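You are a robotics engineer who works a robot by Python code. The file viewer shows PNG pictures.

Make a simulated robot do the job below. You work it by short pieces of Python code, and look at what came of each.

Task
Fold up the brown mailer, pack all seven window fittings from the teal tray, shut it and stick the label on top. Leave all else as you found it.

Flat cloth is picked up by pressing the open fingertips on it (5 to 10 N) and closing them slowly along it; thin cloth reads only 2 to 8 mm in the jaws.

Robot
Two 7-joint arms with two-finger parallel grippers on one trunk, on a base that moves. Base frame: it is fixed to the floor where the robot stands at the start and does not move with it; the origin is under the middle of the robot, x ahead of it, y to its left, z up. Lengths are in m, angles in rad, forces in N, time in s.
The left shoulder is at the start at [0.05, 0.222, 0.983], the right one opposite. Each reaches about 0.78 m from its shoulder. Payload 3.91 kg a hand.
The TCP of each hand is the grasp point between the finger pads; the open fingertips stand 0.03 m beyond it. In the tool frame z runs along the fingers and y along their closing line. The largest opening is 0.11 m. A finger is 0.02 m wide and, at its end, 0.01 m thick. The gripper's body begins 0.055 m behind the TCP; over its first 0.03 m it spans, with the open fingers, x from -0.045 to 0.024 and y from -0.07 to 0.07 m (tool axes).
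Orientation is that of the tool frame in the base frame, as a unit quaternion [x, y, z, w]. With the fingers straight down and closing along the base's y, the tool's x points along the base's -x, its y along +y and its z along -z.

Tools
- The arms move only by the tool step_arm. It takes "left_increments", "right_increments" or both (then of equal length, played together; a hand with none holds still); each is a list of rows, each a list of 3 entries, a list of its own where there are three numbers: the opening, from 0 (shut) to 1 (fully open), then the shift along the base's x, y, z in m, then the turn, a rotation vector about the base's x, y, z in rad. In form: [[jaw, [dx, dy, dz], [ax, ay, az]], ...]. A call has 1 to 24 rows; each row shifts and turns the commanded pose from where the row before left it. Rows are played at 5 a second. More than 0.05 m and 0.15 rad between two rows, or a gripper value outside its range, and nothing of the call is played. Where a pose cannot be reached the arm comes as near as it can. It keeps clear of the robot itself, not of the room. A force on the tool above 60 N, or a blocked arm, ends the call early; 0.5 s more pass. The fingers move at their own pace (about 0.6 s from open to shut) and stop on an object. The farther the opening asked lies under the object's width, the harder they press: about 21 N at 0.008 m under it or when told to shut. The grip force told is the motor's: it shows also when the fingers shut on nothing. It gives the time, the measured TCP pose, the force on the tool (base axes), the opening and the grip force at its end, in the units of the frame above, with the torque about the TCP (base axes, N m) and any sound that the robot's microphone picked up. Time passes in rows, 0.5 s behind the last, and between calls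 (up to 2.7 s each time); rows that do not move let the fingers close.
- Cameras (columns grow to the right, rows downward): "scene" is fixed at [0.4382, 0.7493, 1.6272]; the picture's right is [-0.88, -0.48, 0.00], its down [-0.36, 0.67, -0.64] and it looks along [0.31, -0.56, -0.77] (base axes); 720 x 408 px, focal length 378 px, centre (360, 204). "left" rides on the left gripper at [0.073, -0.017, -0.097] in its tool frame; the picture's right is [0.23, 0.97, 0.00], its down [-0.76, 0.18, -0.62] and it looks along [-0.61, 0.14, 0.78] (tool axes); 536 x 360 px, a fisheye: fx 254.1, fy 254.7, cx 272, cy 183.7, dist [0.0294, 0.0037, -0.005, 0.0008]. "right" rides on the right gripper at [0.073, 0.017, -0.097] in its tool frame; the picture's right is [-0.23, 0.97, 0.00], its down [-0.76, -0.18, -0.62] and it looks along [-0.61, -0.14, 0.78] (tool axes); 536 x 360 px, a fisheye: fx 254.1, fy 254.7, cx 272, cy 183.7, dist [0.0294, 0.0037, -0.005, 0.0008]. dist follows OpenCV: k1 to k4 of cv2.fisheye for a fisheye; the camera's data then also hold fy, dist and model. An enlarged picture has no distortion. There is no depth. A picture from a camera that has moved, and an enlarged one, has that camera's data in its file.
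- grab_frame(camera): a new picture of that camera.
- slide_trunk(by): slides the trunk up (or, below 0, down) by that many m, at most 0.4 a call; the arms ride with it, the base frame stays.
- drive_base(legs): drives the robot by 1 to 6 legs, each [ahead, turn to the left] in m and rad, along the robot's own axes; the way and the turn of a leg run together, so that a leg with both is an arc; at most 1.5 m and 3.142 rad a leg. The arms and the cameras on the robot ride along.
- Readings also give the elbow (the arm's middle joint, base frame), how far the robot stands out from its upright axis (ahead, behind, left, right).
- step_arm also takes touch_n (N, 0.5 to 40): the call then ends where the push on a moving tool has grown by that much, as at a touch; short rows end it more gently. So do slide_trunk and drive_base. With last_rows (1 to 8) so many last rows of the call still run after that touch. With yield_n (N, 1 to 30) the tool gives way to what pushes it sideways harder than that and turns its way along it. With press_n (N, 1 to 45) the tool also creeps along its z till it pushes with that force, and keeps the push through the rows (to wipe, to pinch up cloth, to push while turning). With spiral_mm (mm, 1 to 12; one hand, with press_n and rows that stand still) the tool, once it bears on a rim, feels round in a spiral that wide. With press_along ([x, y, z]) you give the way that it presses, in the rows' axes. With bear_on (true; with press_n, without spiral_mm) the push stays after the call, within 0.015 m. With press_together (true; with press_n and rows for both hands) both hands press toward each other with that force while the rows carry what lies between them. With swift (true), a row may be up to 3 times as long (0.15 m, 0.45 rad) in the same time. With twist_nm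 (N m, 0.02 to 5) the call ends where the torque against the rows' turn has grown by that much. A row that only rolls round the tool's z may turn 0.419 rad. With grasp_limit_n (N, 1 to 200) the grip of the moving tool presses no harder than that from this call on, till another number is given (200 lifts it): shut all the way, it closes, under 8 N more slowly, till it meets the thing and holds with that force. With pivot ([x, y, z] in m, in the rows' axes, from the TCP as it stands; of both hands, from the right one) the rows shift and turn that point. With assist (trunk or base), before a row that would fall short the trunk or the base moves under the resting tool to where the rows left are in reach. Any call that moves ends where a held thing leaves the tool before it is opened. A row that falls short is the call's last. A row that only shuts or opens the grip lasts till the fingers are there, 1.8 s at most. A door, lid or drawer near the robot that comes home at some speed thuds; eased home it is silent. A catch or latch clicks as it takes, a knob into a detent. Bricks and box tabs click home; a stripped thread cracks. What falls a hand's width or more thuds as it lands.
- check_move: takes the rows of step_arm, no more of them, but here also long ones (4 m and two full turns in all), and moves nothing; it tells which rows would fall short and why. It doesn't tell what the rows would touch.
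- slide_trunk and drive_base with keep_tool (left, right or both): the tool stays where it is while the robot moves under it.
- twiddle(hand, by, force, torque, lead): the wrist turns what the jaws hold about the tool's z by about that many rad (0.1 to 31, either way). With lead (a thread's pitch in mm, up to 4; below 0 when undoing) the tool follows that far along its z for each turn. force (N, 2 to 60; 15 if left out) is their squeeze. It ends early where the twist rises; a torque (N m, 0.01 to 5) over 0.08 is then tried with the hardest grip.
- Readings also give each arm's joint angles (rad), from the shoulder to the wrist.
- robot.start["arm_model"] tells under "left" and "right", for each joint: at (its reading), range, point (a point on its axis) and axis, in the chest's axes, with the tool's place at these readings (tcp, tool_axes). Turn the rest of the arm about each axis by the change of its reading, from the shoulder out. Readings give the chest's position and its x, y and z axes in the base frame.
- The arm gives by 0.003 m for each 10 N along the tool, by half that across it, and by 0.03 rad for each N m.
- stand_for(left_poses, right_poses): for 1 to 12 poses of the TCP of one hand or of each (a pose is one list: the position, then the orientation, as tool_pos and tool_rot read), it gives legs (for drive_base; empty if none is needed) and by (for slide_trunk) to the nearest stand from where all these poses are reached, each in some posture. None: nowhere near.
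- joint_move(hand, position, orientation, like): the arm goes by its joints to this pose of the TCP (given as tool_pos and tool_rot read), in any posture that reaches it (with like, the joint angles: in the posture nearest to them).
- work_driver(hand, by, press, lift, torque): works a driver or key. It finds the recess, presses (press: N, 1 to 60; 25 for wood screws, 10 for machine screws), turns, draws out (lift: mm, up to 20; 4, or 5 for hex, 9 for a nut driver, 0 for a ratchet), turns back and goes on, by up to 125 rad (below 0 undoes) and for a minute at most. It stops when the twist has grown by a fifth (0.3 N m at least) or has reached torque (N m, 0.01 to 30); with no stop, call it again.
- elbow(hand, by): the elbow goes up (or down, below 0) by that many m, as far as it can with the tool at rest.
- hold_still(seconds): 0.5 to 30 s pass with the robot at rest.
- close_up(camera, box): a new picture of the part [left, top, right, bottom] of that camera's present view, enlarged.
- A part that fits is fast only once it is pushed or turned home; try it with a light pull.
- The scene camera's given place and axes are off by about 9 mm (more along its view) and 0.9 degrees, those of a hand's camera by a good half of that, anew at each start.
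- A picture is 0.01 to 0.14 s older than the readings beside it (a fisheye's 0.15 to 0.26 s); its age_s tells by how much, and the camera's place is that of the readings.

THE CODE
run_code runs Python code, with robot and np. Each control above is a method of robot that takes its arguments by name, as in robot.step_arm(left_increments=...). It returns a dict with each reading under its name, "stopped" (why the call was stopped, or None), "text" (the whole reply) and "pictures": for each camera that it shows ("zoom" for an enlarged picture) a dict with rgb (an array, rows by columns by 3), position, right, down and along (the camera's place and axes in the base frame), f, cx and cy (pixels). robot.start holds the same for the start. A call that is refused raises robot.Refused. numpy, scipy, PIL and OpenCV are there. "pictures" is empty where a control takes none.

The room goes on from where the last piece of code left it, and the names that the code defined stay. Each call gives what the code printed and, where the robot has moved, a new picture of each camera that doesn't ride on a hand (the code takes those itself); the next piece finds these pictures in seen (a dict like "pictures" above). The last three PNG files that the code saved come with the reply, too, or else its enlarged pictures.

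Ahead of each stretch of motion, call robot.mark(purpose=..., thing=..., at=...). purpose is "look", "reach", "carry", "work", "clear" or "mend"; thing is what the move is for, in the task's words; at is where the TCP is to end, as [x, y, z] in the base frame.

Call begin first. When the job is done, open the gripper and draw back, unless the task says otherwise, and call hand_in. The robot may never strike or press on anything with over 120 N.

Request:
begin()

```text
The code runs in /workdir/runs/start0.
time_s: 0.0
left_tool_pos: [0.3018, 0.3565, 0.9493]
left_tool_rot: [0.0, 1.0, 0.0, 0.001]
left_ft_force: [-0.2, -0.7, 0.3]
left_wrist_torque: [0.0, 0.0, 0.02]
left_finger_gap: 0.1101
left_grasp_force: 0.1
left_joint angles: [0.14, 1.967, 0.211, 2.098, 2.091, -1.662, 0.567]
left_elbow: [0.0519, 0.4939, 1.1038]
right_tool_pos: [0.341, 0.0017, 0.9853]
right_tool_rot: [0.0, 1.0, -0.001, 0.0]
right_ft_force: [-0.1, 0.2, -0.3]
right_wrist_torque: [0.0, -0.02, 0.0]
right_finger_gap: 0.1098
right_grasp_force: 0.0
right_joint angles: [1.939, 0.241, -1.323, 1.705, -1.155, 1.836, -1.574]
right_elbow: [0.3226, -0.274, 1.0935]
trunk travel left (down, up): [-0.225, 0.257]
robot x, y, heading: [-0.0048, -0.0, 0.002]
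stands out: [0.396, 0.293, 0.568, 0.332]
chest position: [-0.0009, -0.0001, 0.9823]
chest axes: [[1.0, 0.0, 0.0], [0.0, 1.0, 0.0], [0.0, 0.0, 1.0]]
at 0 s; pictures: scene
```

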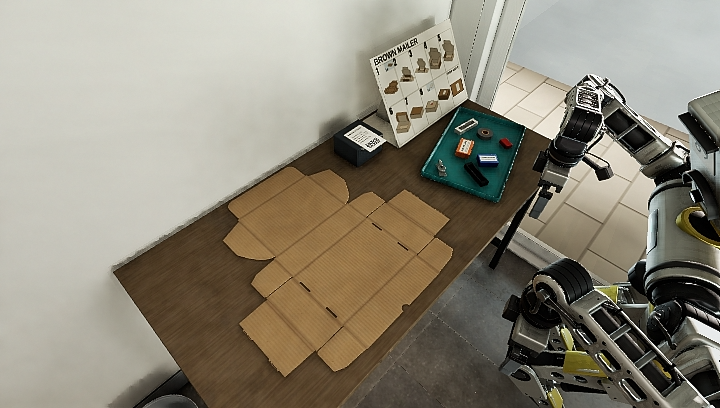

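```python
from PIL import Image
import json
print(robot.start.keys())
print(robot.start['text'] if 'text' in robot.start else '')
for k,v in robot.start.items():
    if k not in('pictures','text'): print(k, v)
p=robot.start['pictures']['scene']
print({k:v for k,v in p.items() if k!='rgb'})
r=robot.close_up(camera='scene',box=[365,15,485,150])
print(r['text'])
z=r['pictures']['zoom']; print(z['rgb'].shape,{k:v for k,v in z.items() if k!='rgb'})
Image.fromarray(z['rgb']).save('card.png')
r=robot.close_up(camera='scene',box=[410,95,540,210])
Image.fromarray(r['pictures']['zoom']['rgb']).save('tray.png')
r=robot.close_up(camera='scene',box=[210,155,470,385])
Image.fromarray(r['pictures']['zoom']['rgb']).save('blank.png')
```

```text
dict_keys(['stopped', 'text', 'time_s', 'left_tool_pos', 'left_tool_rot', 'left_ft_force', 'left_wrist_torque', 'left_finger_gap', 'left_grasp_force', 'left_joint angles', 'left_elbow', 'right_tool_pos', 'right_tool_rot', 'right_ft_force', 'right_wrist_torque', 'right_finger_gap', 'right_grasp_force', 'right_joint angles', 'right_elbow', 'trunk travel left (down, up)', 'robot x, y, heading', 'stands out', 'chest position', 'chest axes', 'pictures', 'arm_model'])
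time_s: 0.0
left_tool_pos: [0.3018, 0.3565, 0.9493]
left_tool_rot: [0.0, 1.0, 0.0, 0.001]
left_ft_force: [-0.2, -0.7, 0.3]
left_wrist_torque: [0.0, 0.0, 0.02]
left_finger_gap: 0.1101
left_grasp_force: 0.1
left_joint angles: [0.14, 1.967, 0.211, 2.098, 2.091, -1.662, 0.567]
left_elbow: [0.0519, 0.4939, 1.1038]
right_tool_pos: [0.341, 0.0017, 0.9853]
right_tool_rot: [0.0, 1.0, -0.001, 0.0]
right_ft_force: [-0.1, 0.2, -0.3]
right_wrist_torque: [0.0, -0.02, 0.0]
right_finger_gap: 0.1098
right_grasp_force: 0.0
right_joint angles: [1.939, 0.241, -1.323, 1.705, -1.155, 1.836, -1.574]
right_elbow: [0.3226, -0.274, 1.0935]
trunk travel left (down, up): [-0.225, 0.257]
robot x, y, heading: [-0.0048, -0.0, 0.002]
stands out: [0.396, 0.293, 0.568, 0.332]
chest position: [-0.0009, -0.0001, 0.9823]
chest axes: [[1.0, 0.0, 0.0], [0.0, 1.0, 0.0], [0.0, 0.0, 1.0]]
stopped None
time_s 0.0
left_tool_pos [0.3018, 0.3565, 0.9493]
left_tool_rot [0.0, 1.0, 0.0, 0.001]
left_ft_force [-0.2, -0.7, 0.3]
left_wrist_torque [0.0, 0.0, 0.02]
left_finger_gap 0.1101
left_grasp_force 0.1
left_joint angles [0.14, 1.967, 0.211, 2.098, 2.091, -1.662, 0.567]
left_elbow [0.0519, 0.4939, 1.1038]
right_tool_pos [0.341, 0.0017, 0.9853]
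right_tool_rot [0.0, 1.0, -0.001, 0.0]
right_ft_force [-0.1, 0.2, -0.3]
right_wrist_torque [0.0, -0.02, 0.0]
right_finger_gap 0.1098
right_grasp_force 0.0
right_joint angles [1.939, 0.241, -1.323, 1.705, -1.155, 1.836, -1.574]
right_elbow [0.3226, -0.274, 1.0935]
trunk travel left (down, up) [-0.225, 0.257]
robot x, y, heading [-0.0048, -0.0, 0.002]
stands out [0.396, 0.293, 0.568, 0.332]
chest position [-0.0009, -0.0001, 0.9823]
chest axes [[1.0, 0.0, 0.0], [0.0, 1.0, 0.0], [0.0, 0.0, 1.0]]
arm_model {'left': {'at': [0.1405, 1.96699, 0.21101, 2.09841, 2.09178, -1.66155, 0.56688], 'range': [[-1.15192, 2.96706], [-0.40143, 2.56563], [-2.56563, 2.56563], [0.03491, 2.51327], [-2.86234, 2.86234], [-2.00713, 2.00713], [-3.00197, 3.00197]], 'point': [[0.05, 0.1578, 0.0], [0.05, 0.2222, 0.0], [0.0452, 0.3046, 0.0341], [0.0528, 0.4952, 0.1203], [0.1387, 0.4611, 0.1386], [0.3033, 0.3564, 0.1564], [0.3033, 0.3564, 0.1014]], 'axis': [[0.0, -1.0, 0.0], [0.9902, 0.0, 0.14], [0.054, -0.9226, -0.382], [0.3336, 0.3773, -0.8639], [-0.8404, 0.5343, -0.0912], [-0.5365, -0.8439, 0.0004], [-0.0002, 0.0006, 1.0]], 'slides': [False, False, False, False, False, False, False], 'tcp': [0.3034, 0.3563, -0.0336], 'tool_axes': [[-1.0, -0.0006, -0.0002], [-0.0006, 1.0, -0.0006], [0.0002, -0.0006, -1.0]]}, 'right': {'at': [1.93941, 0.24051, -1.32261, 1.70606, -1.15611, 1.83556, -1.57359], 'range': [[-1.15192, 2.96706], [-0.40143, 2.56563], [-2.56563, 2.56563], [0.03491, 2.51327], [-2.86234, 2.86234], [-2.00713, 2.00713], [-3.00197, 3.00197]], 'point': [[0.05, -0.1578, 0.0], [0.05, -0.2222, 0.0], [0.1309, -0.2435, 0.0312], [0.3222, -0.2743, 0.1104], [0.3408, -0.1875, 0.1423], [0.3415, 0.0015, 0.1937], [0.3415, 0.0015, 0.1387]], 'axis': [[0.0, -1.0, 0.0], [0.3604, 0.0, -0.9328], [0.906, -0.2381, 0.35],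 [-0.4039, -0.2385, 0.8832], [0.0035, 0.965, 0.2622], [-1.0, 0.0036, -0.0001], [0.0001, 0.0006, -1.0]], 'slides': [False, False, False, False, False, False, False], 'tcp': [0.3415, 0.0016, 0.0037], 'tool_axes': [[-1.0, 0.0008, -0.0001], [0.0008, 1.0, 0.0006], [0.0001, 0.0006, -1.0]]}}
{'position': array([0.4382, 0.7493, 1.6272]), 'right': array([-0.8797, -0.4756,  0.    ]), 'down': array([-0.3647,  0.6747, -0.6417]), 'along': array([ 0.3052, -0.5645, -0.767 ]), 'f': 377.7, 'cx': 360.0, 'cy': 204.0, 'age_s': 0.032}
3.02 times; it has an f, cx and cy of its own
(408, 720, 3) {'position': array([0.4382, 0.7493, 1.6272]), 'right': array([-0.8797, -0.4756,  0.    ]), 'down': array([-0.3647,  0.6747, -0.6417]), 'along': array([ 0.3052, -0.5645, -0.767 ]), 'f': 1141.3, 'cx': 163.6, 'cy': 571.2, 'age_s': 0.032}
at 0 s; pictures: card.png, tray.png, blank.png
```

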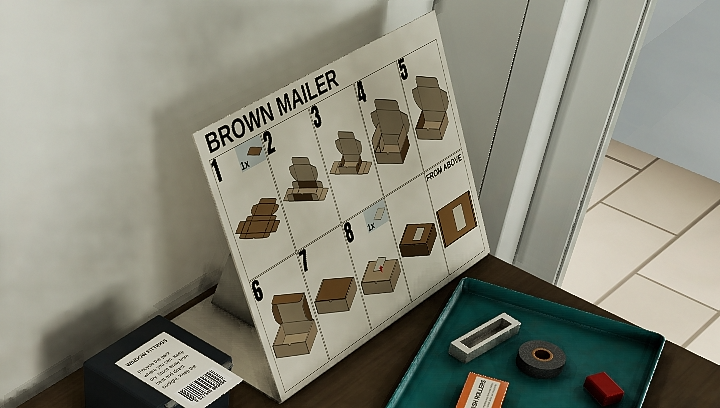

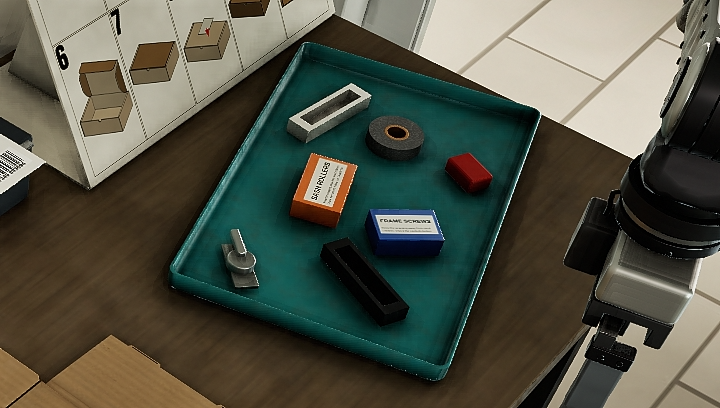

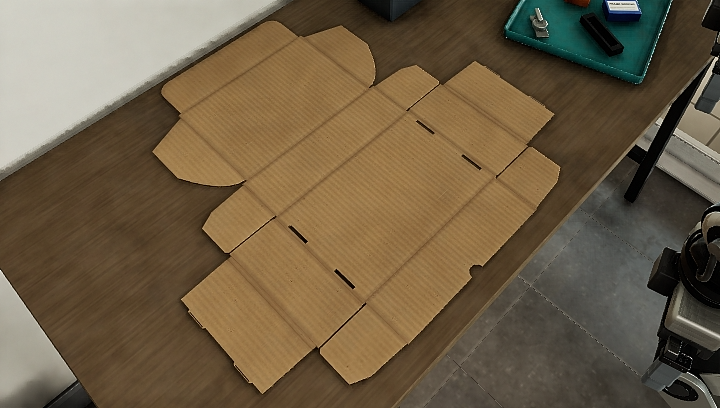

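```python
def zoom(cam,box,name=None,scale=1):
    r=robot.close_up(camera=cam,box=box); z=r['pictures']['zoom']
    if name:
        im=Image.fromarray(z['rgb'])
        if scale!=1: im=im.resize((int(im.width*scale),int(im.height*scale)),Image.LANCZOS)
        im.save(name)
    return z
zoom('scene',[372,45,432,105],'c1.png',2)
zoom('scene',[410,25,470,85],'c2.png',2)
zoom('scene',[385,75,470,145],'c3.png',2)
```

```text
at 0 s; pictures: c1.png, c2.png, c3.png
```

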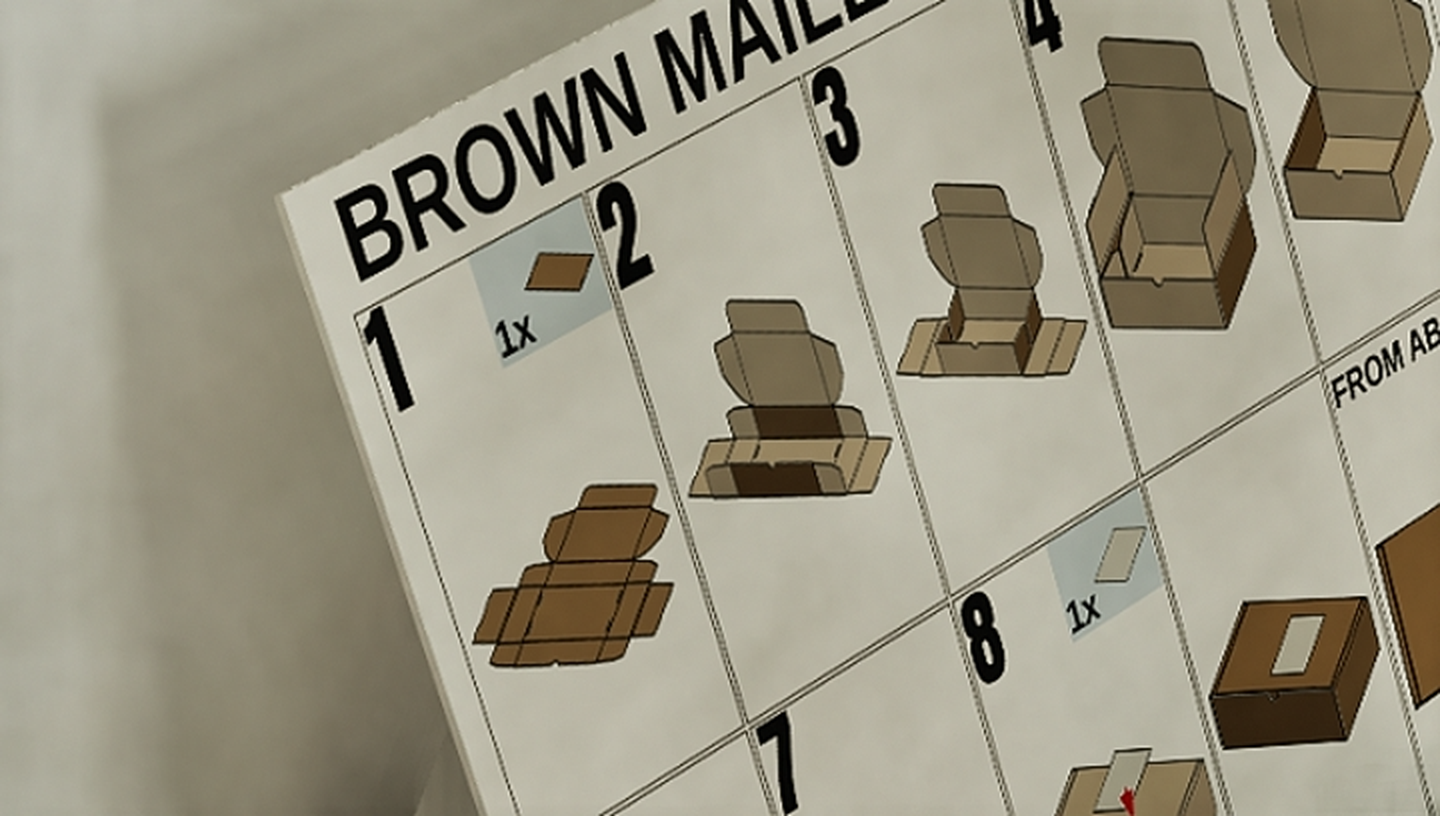

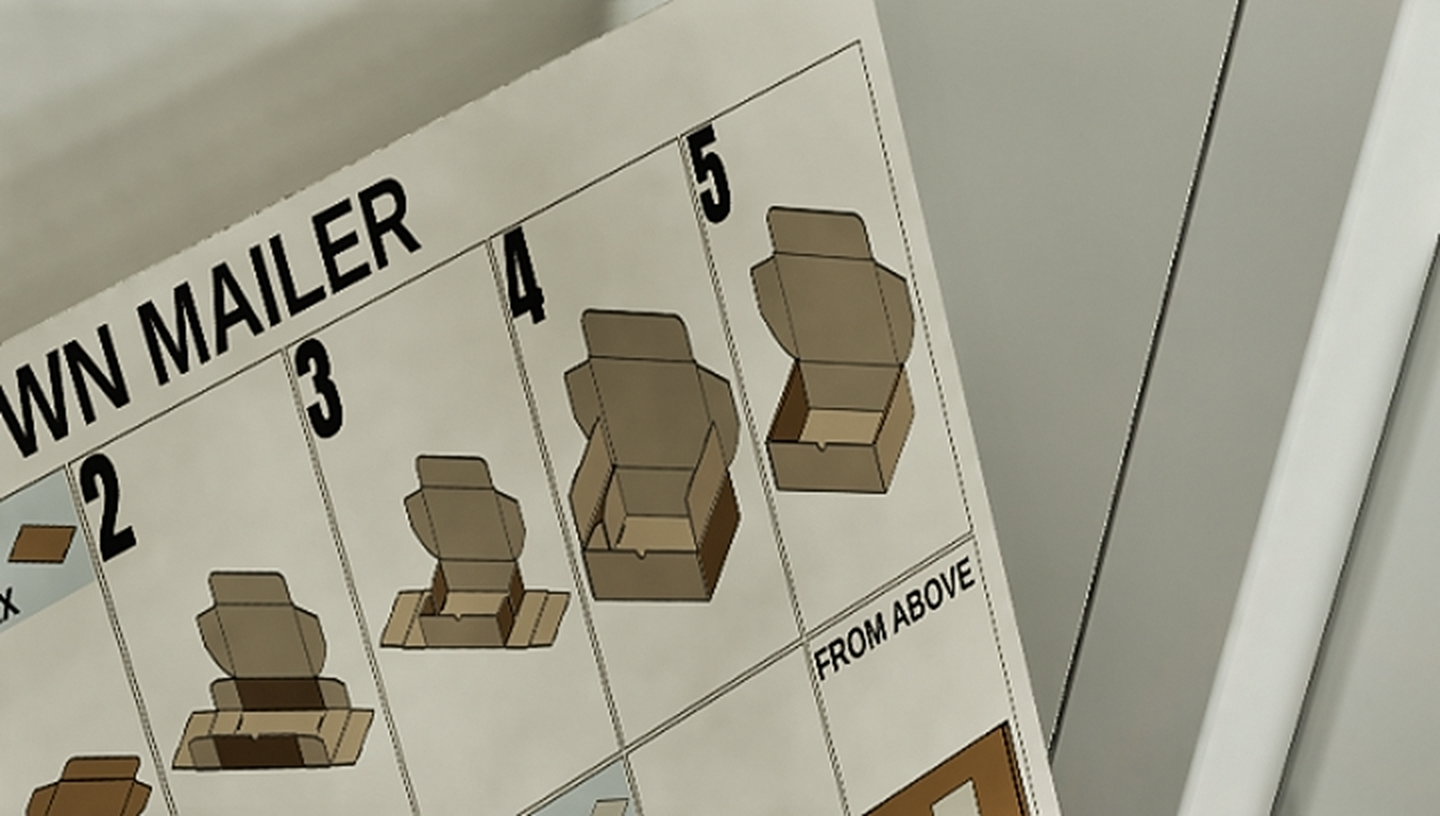

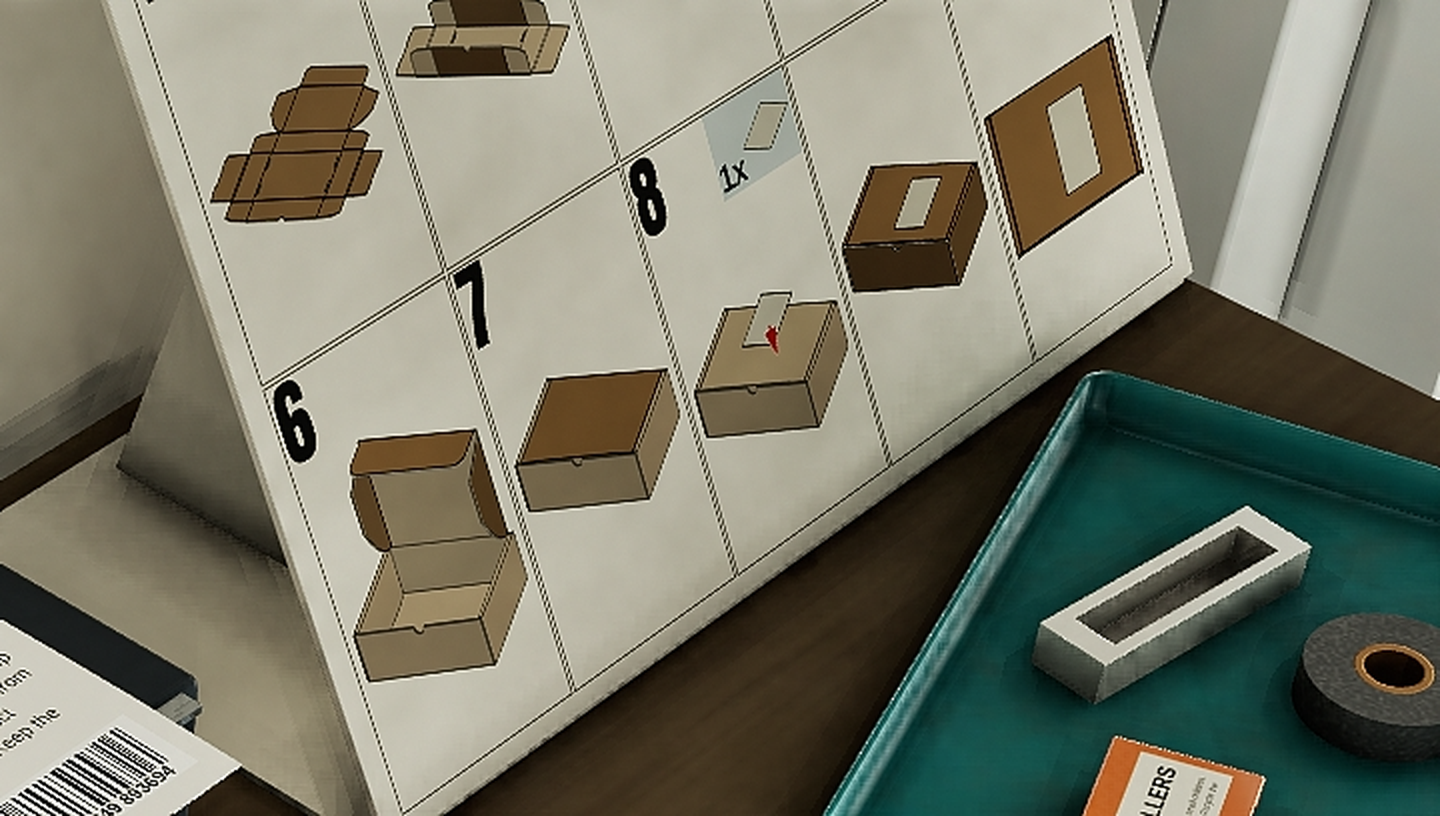

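```python
def grab(cam,name=None,scale=1):
    r=robot.grab_frame(camera=cam); z=r['pictures'][cam]
    if name:
        im=Image.fromarray(z['rgb'])
        if scale!=1: im=im.resize((int(im.width*scale),int(im.height*scale)),Image.LANCZOS)
        im.save(name)
    return z
L0=grab('left','l.png',2); R0=grab('right','r.png',2)
print({k:v for k,v in L0.items() if k!='rgb'})
print({k:v for k,v in R0.items() if k!='rgb'})
zoom('scene',[325,110,395,175],'label.png',2)
```

```text
{'position': array([0.2305, 0.3388, 1.0454]), 'right': array([-0.229 ,  0.9734, -0.0011]), 'down': array([0.7611, 0.1797, 0.6234]), 'along': array([ 0.6069,  0.142 , -0.7819]), 'f': 254.1, 'cx': 272.0, 'cy': 183.7, 'fy': 254.7, 'dist': array([ 0.0294,  0.0037, -0.005 ,  0.0008]), 'model': 'fisheye', 'age_s': 0.21}
{'position': array([0.2667, 0.0186, 1.0839]), 'right': array([ 2.287e-01,  9.735e-01, -8.000e-04]), 'down': array([ 0.7632, -0.1788,  0.621 ]), 'along': array([ 0.6044, -0.1426, -0.7839]), 'f': 254.1, 'cx': 272.0, 'cy': 183.7, 'fy': 254.7, 'dist': array([ 0.0294,  0.0037, -0.005 ,  0.0008]), 'model': 'fisheye', 'age_s': 0.252}
at 0 s; pictures: l.png, r.png, label.png
```

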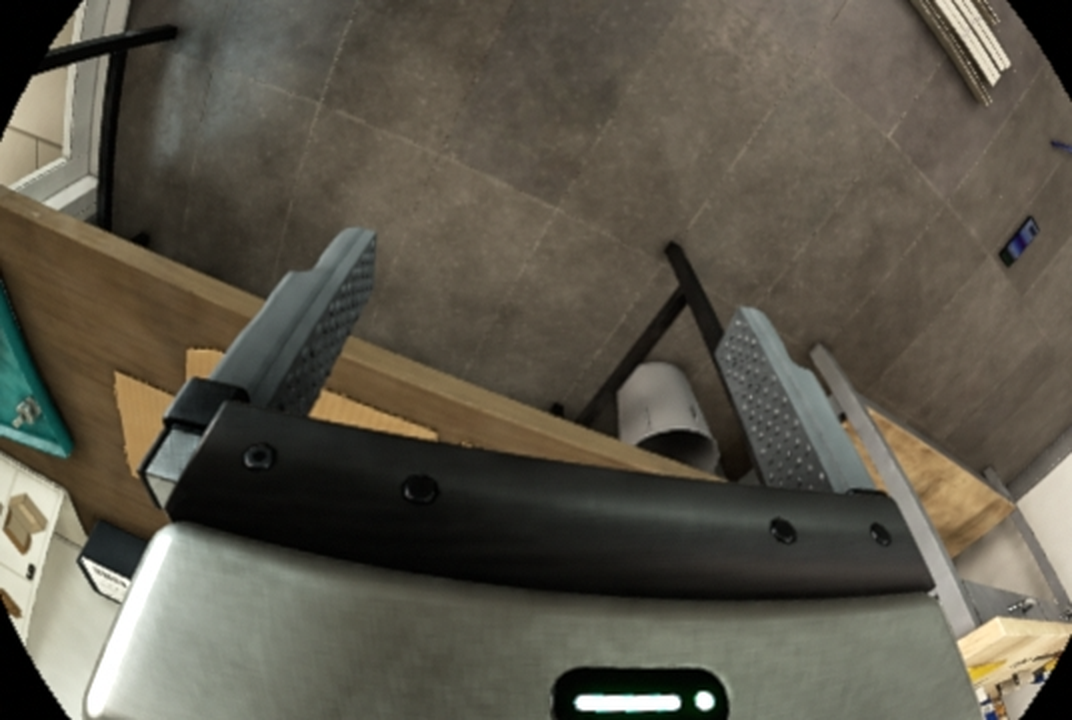

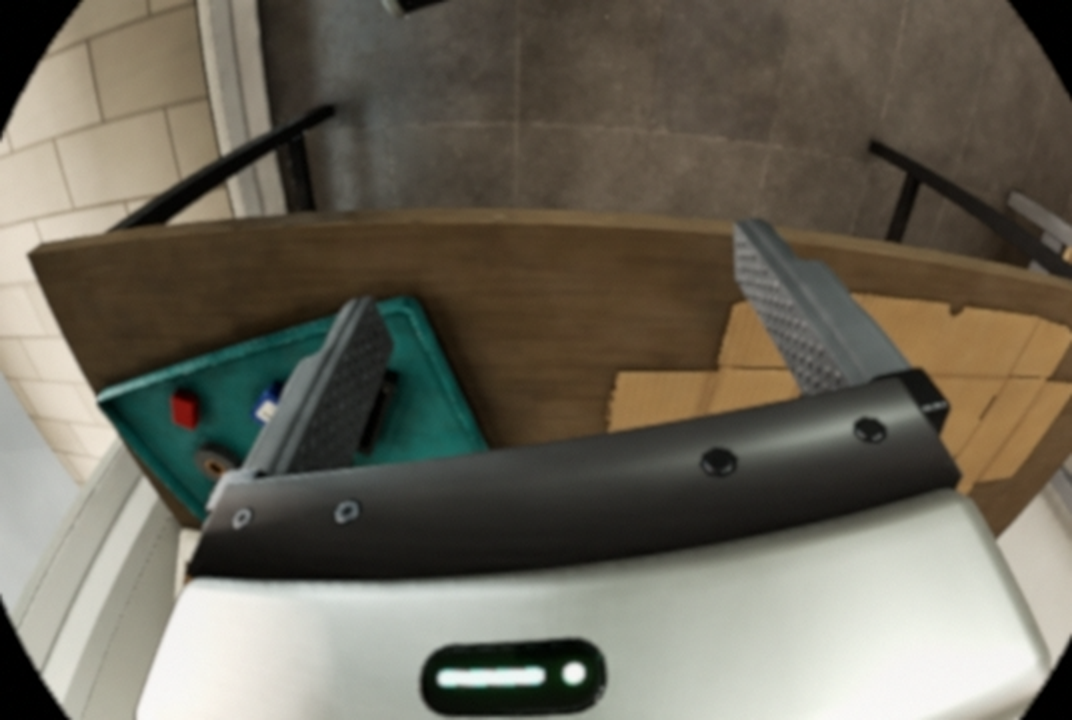

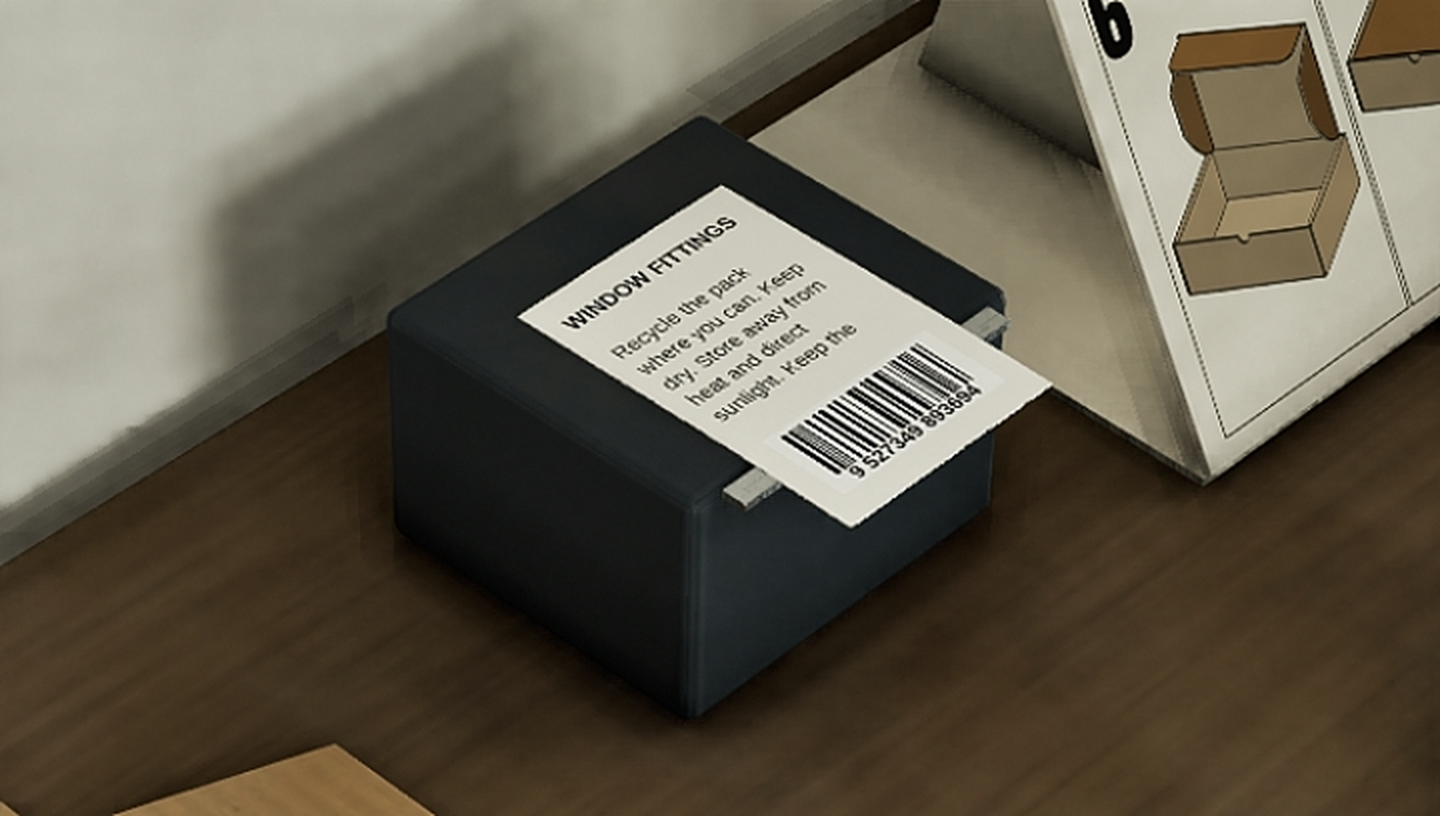

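```python
import cv2
from scipy.spatial.transform import Rotation as Rot
from scipy.optimize import least_squares
from PIL import ImageDraw
np.set_printoptions(precision=4,suppress=True,linewidth=150)
def ray(c,u,v):
    if c.get('model')=='fisheye':
        x=(u-c['cx'])/c['f']; y=(v-c['cy'])/c['fy']; td=np.hypot(x,y); k=c['dist']; t=td
        for _ in range(20):
            t=td/(1+k[0]*t**2+k[1]*t**4+k[2]*t**6+k[3]*t**8)
        s=np.sin(t)/max(td,1e-9); d=np.array([x*s,y*s,np.cos(t)])
    else:
        d=np.array([(u-c['cx'])/c['f'],(v-c['cy'])/c.get('fy',c['f']),1.])
    w=d[0]*np.array(c['right'])+d[1]*np.array(c['down'])+d[2]*np.array(c['along'])
    return np.array(c['position']),w/np.linalg.norm(w)
def proj(c,P):
    d=np.array(P)-c['position']; x,y,z=d@c['right'],d@c['down'],d@c['along']
    if c.get('model')=='fisheye':
        r=np.hypot(x,y); t=np.arctan2(r,z); k=c['dist']; td=t*(1+k[0]*t**2+k[1]*t**4+k[2]*t**6+k[3]*t**8)
        return np.array([c['cx']+c['f']*td*x/max(r,1e-9),c['cy']+c['fy']*td*y/max(r,1e-9)])
    return np.array([c['cx']+c['f']*x/z,c['cy']+c.get('fy',c['f'])*y/z])
def onz(c,u,v,z):
    o,d=ray(c,u,v); return o+d*(z-o[2])/d[2]
def tri(obs):
    A=np.zeros((3,3)); b=np.zeros(3); rs=[ray(*o) for o in obs]
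    for o,d in rs:
        M=np.eye(3)-np.outer(d,d); A+=M; b+=M@o
    P=np.linalg.solve(A,b)
    return P,[np.linalg.norm(np.cross(P-o,d)) for o,d in rs]
zr1=zoom('right',[290,120,400,230],'a.png',2)
zr2=zoom('right',[420,120,536,260],'b.png',2)
zl1=zoom('left',[0,130,130,310],'c.png',2)
for z in (zr1,zr2,zl1): print({k:v for k,v in z.items() if k!='rgb'})
```

```text
{'position': array([0.2667, 0.0186, 1.0839]), 'right': array([ 0.2287,  0.9735, -0.0008]), 'down': array([ 0.7632, -0.1788,  0.621 ]), 'along': array([ 0.6044, -0.1426, -0.7839]), 'f': 1100.7, 'cx': -78.3, 'cy': 310.4, 'age_s': 0.252}
{'position': array([0.2667, 0.0186, 1.0839]), 'right': array([ 0.2287,  0.9735, -0.0008]), 'down': array([ 0.7632, -0.1788,  0.621 ]), 'along': array([ 0.6044, -0.1426, -0.7839]), 'f': 526.2, 'cx': -342.4, 'cy': 245.4, 'age_s': 0.252}
{'position': array([0.2305, 0.3388, 1.0454]), 'right': array([-0.229 ,  0.9734, -0.0011]), 'down': array([0.7611, 0.1797, 0.6234]), 'along': array([ 0.6069,  0.142 , -0.7819]), 'f': 215.5, 'cx': 462.0, 'cy': 73.6, 'age_s': 0.21}
at 0 s; pictures: a.png, b.png, c.png
```

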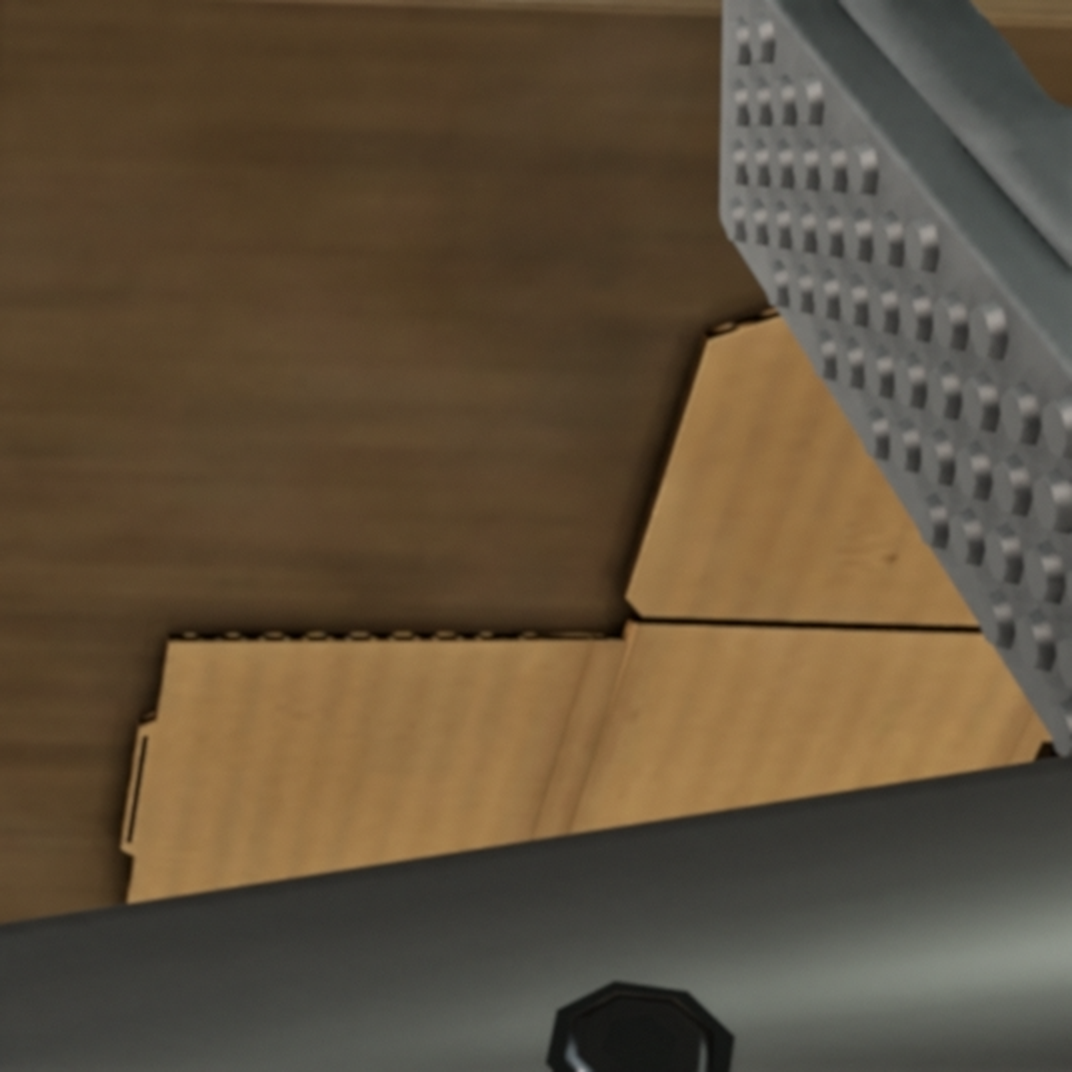

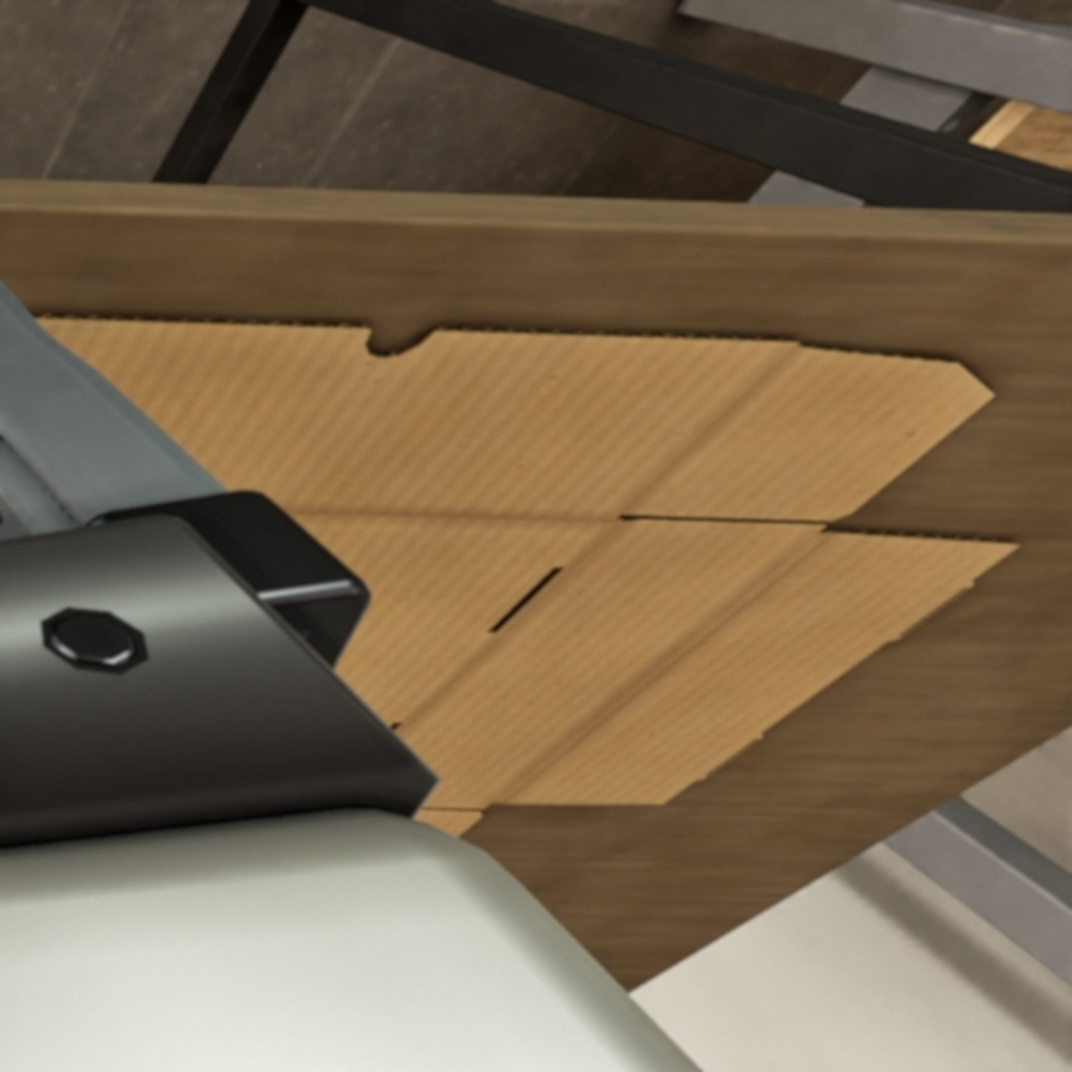

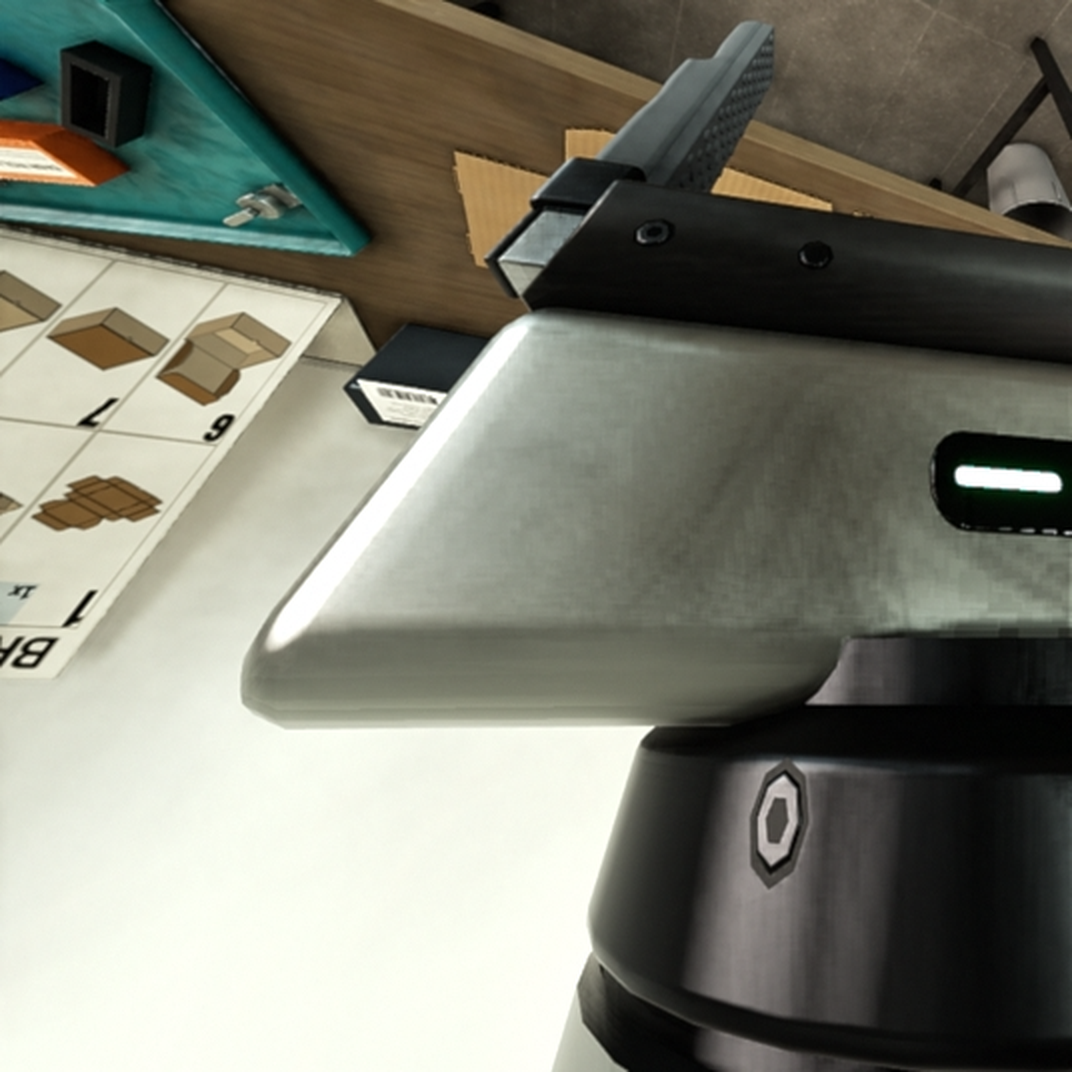

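```python
zs1=zoom('scene',[350,180,470,280],'a.png',2)
zs2=zoom('scene',[230,255,380,385],'b.png',2)
zs3=zoom('scene',[215,160,390,285],'c.png',2)
for z in (zs1,zs2,zs3): print({k:v for k,v in z.items() if k!='rgb'})
```

```text
{'position': array([0.4382, 0.7493, 1.6272]), 'right': array([-0.8797, -0.4756,  0.    ]), 'down': array([-0.3647,  0.6747, -0.6417]), 'along': array([ 0.3052, -0.5645, -0.767 ]), 'f': 1540.8, 'cx': 156.0, 'cy': 97.9, 'age_s': 0.032}
{'position': array([0.4382, 0.7493, 1.6272]), 'right': array([-0.8797, -0.4756,  0.    ]), 'down': array([-0.3647,  0.6747, -0.6417]), 'along': array([ 0.3052, -0.5645, -0.767 ]), 'f': 1185.2, 'cx': 532.6, 'cy': -160.1, 'age_s': 0.032}
{'position': array([0.4382, 0.7493, 1.6272]), 'right': array([-0.8797, -0.4756,  0.    ]), 'down': array([-0.3647,  0.6747, -0.6417]), 'along': array([ 0.3052, -0.5645, -0.767 ]), 'f': 1232.6, 'cx': 547.7, 'cy': 143.6, 'age_s': 0.032}
at 0 s; pictures: a.png, b.png, c.png
```

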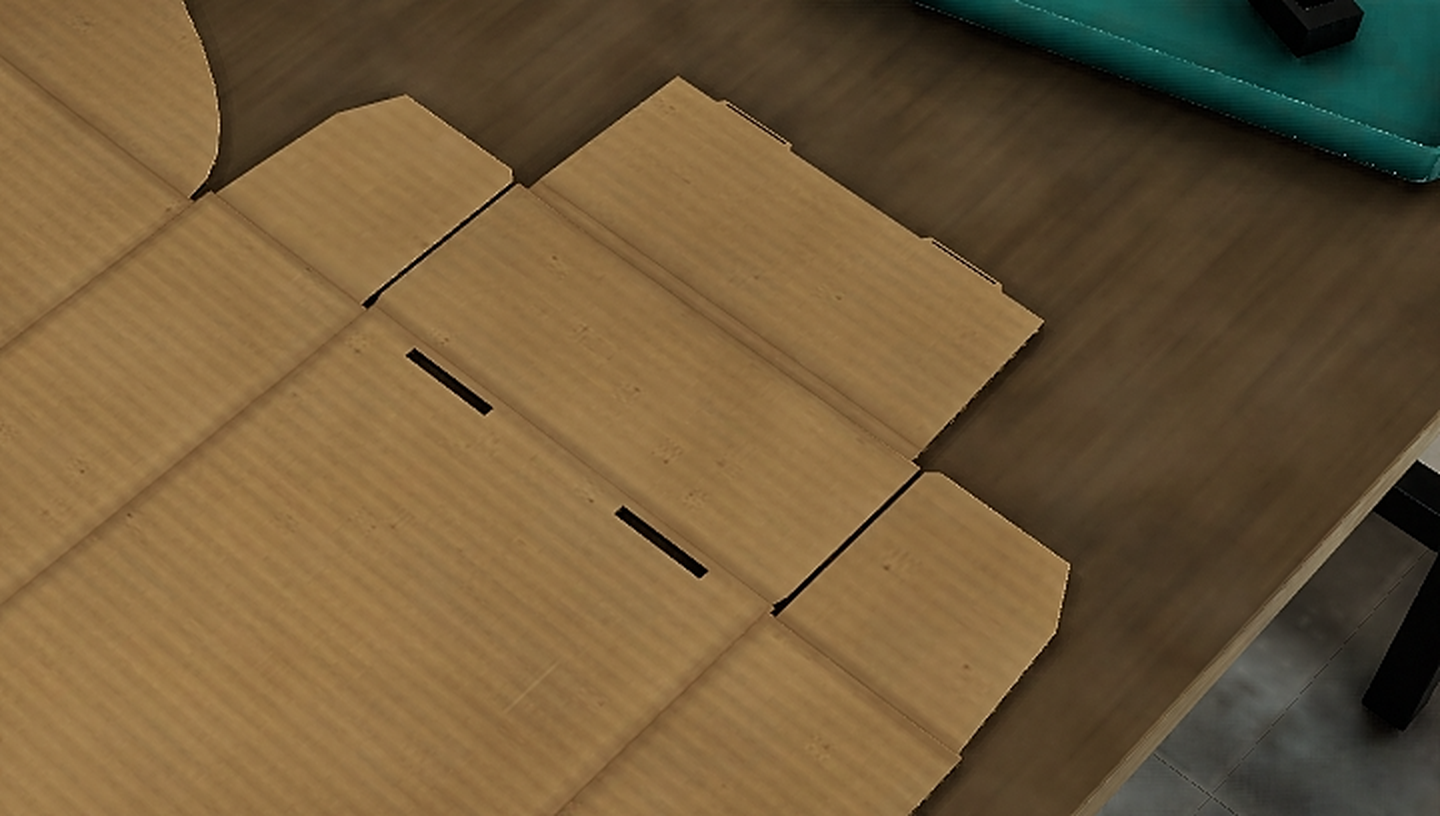

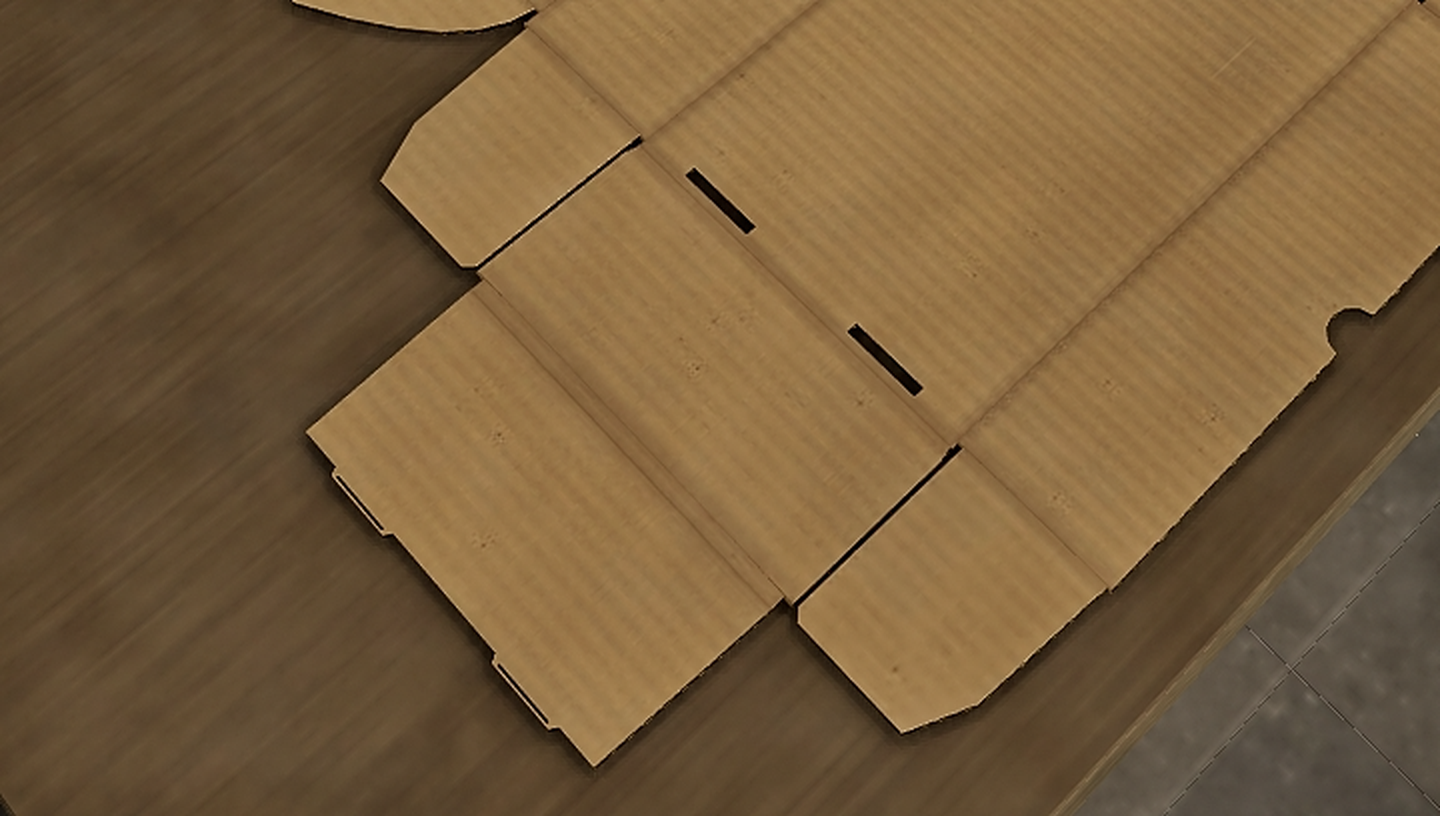

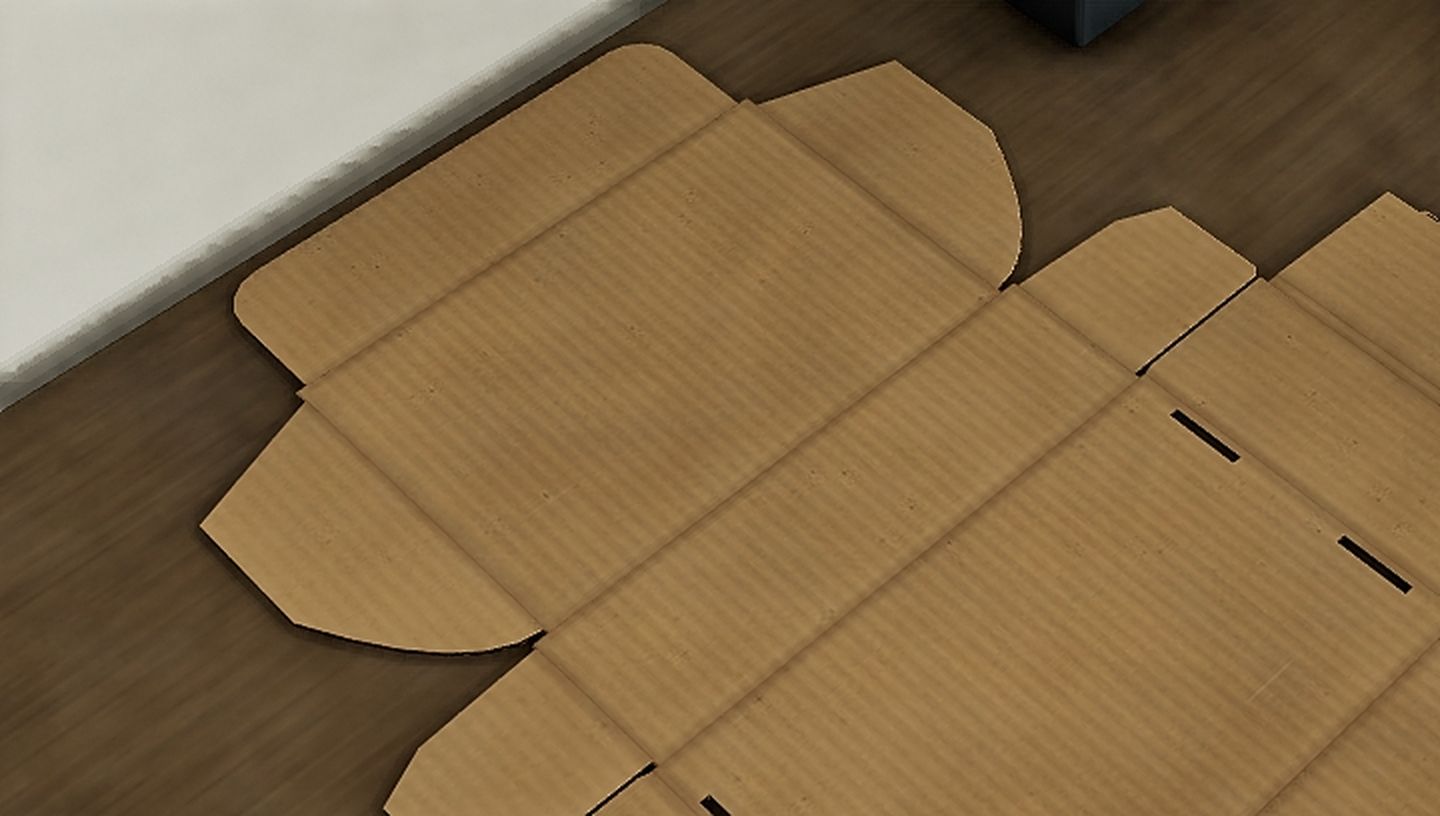

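```python
def h(c,u,v): return (c,u/2,v/2)
pairs={
'Rwall_front':[h(zr1,168,641),h(zs1,1044,321),h(zl1,455,151)],
'Rear_front':[h(zr1,708,339),h(zs1,1070,565),h(zl1,566,130)],
'Rear_in':[h(zr1,626,598),h(zs1,941,472)],
'Lear1':[h(zr2,995,396),h(zs2,901,733)],
'Lear2':[h(zr2,957,363),h(zs2,977,705)],
'Lwall_f':[h(zr2,1019,546),h(zs2,594,766)],
'Lwall_b':[h(zr2,665,802),h(zs2,306,432)],
'baseFL':[h(zr2,622,518),h(zs2,960,446)],
'nl':[h(zr2,436,330),h(zs2,1335,354)],
'nr':[h(zr2,371,328),h(zs2,1375,313)],
}
for k,v in pairs.items():
    P,e=tri(v); print(k,P,np.array(e))
print(tri([pairs['Rwall_front'][0],pairs['Rwall_front'][2]]))
print(tri([pairs['Rear_front'][0],pairs['Rear_front'][2]]))
```

```text
Rwall_front [0.5303 0.0239 0.765 ] [0.0056 0.0147 0.0108]
Rear_front [0.4873 0.119  0.7647] [0.0032 0.0136 0.0117]
Rear_in [0.5418 0.107  0.7543] [0.0068 0.0068]
Lear1 [0.6064 0.5589 0.7655] [0.0011 0.0011]
Lear2 [0.5882 0.5381 0.7641] [0.0011 0.0011]
Lwall_f [0.6929 0.6184 0.7668] [0.001 0.001]
Lwall_b [0.8568 0.5731 0.7671] [0.0011 0.0011]
baseFL [0.641  0.4598 0.7644] [0.0026 0.0026]
nl [0.5331 0.3582 0.7601] [0.0026 0.0026]
nr [0.5264 0.3354 0.7605] [0.0028 0.0028]
(array([0.5287, 0.0189, 0.773 ]), [np.float64(0.00339897253436295), np.float64(0.0033989725343629915)])
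(array([0.4837, 0.1136, 0.7749]), [np.float64(0.003045975512741147), np.float64(0.003045975512741301)])
at 0 s; pictures: none, as the robot has not moved
```

```python
zg1=zoom('scene',[505,140,615,230],'a.png',2)
zg2=zoom('scene',[480,250,720,408],'b.png',2)
zg3=zoom('scene',[100,60,560,408],'c.png',2)
S0=robot.start['pictures']['scene']
for P in ([0.341,0.0017-0.055,0.9553],[0.341,0.0017+0.055,0.9553]):
    print(proj(zg1,P)*2)
```

```text
[610.753  306.9833]
[527.1276 577.5044]
at 0 s; pictures: a.png, b.png, c.png
```

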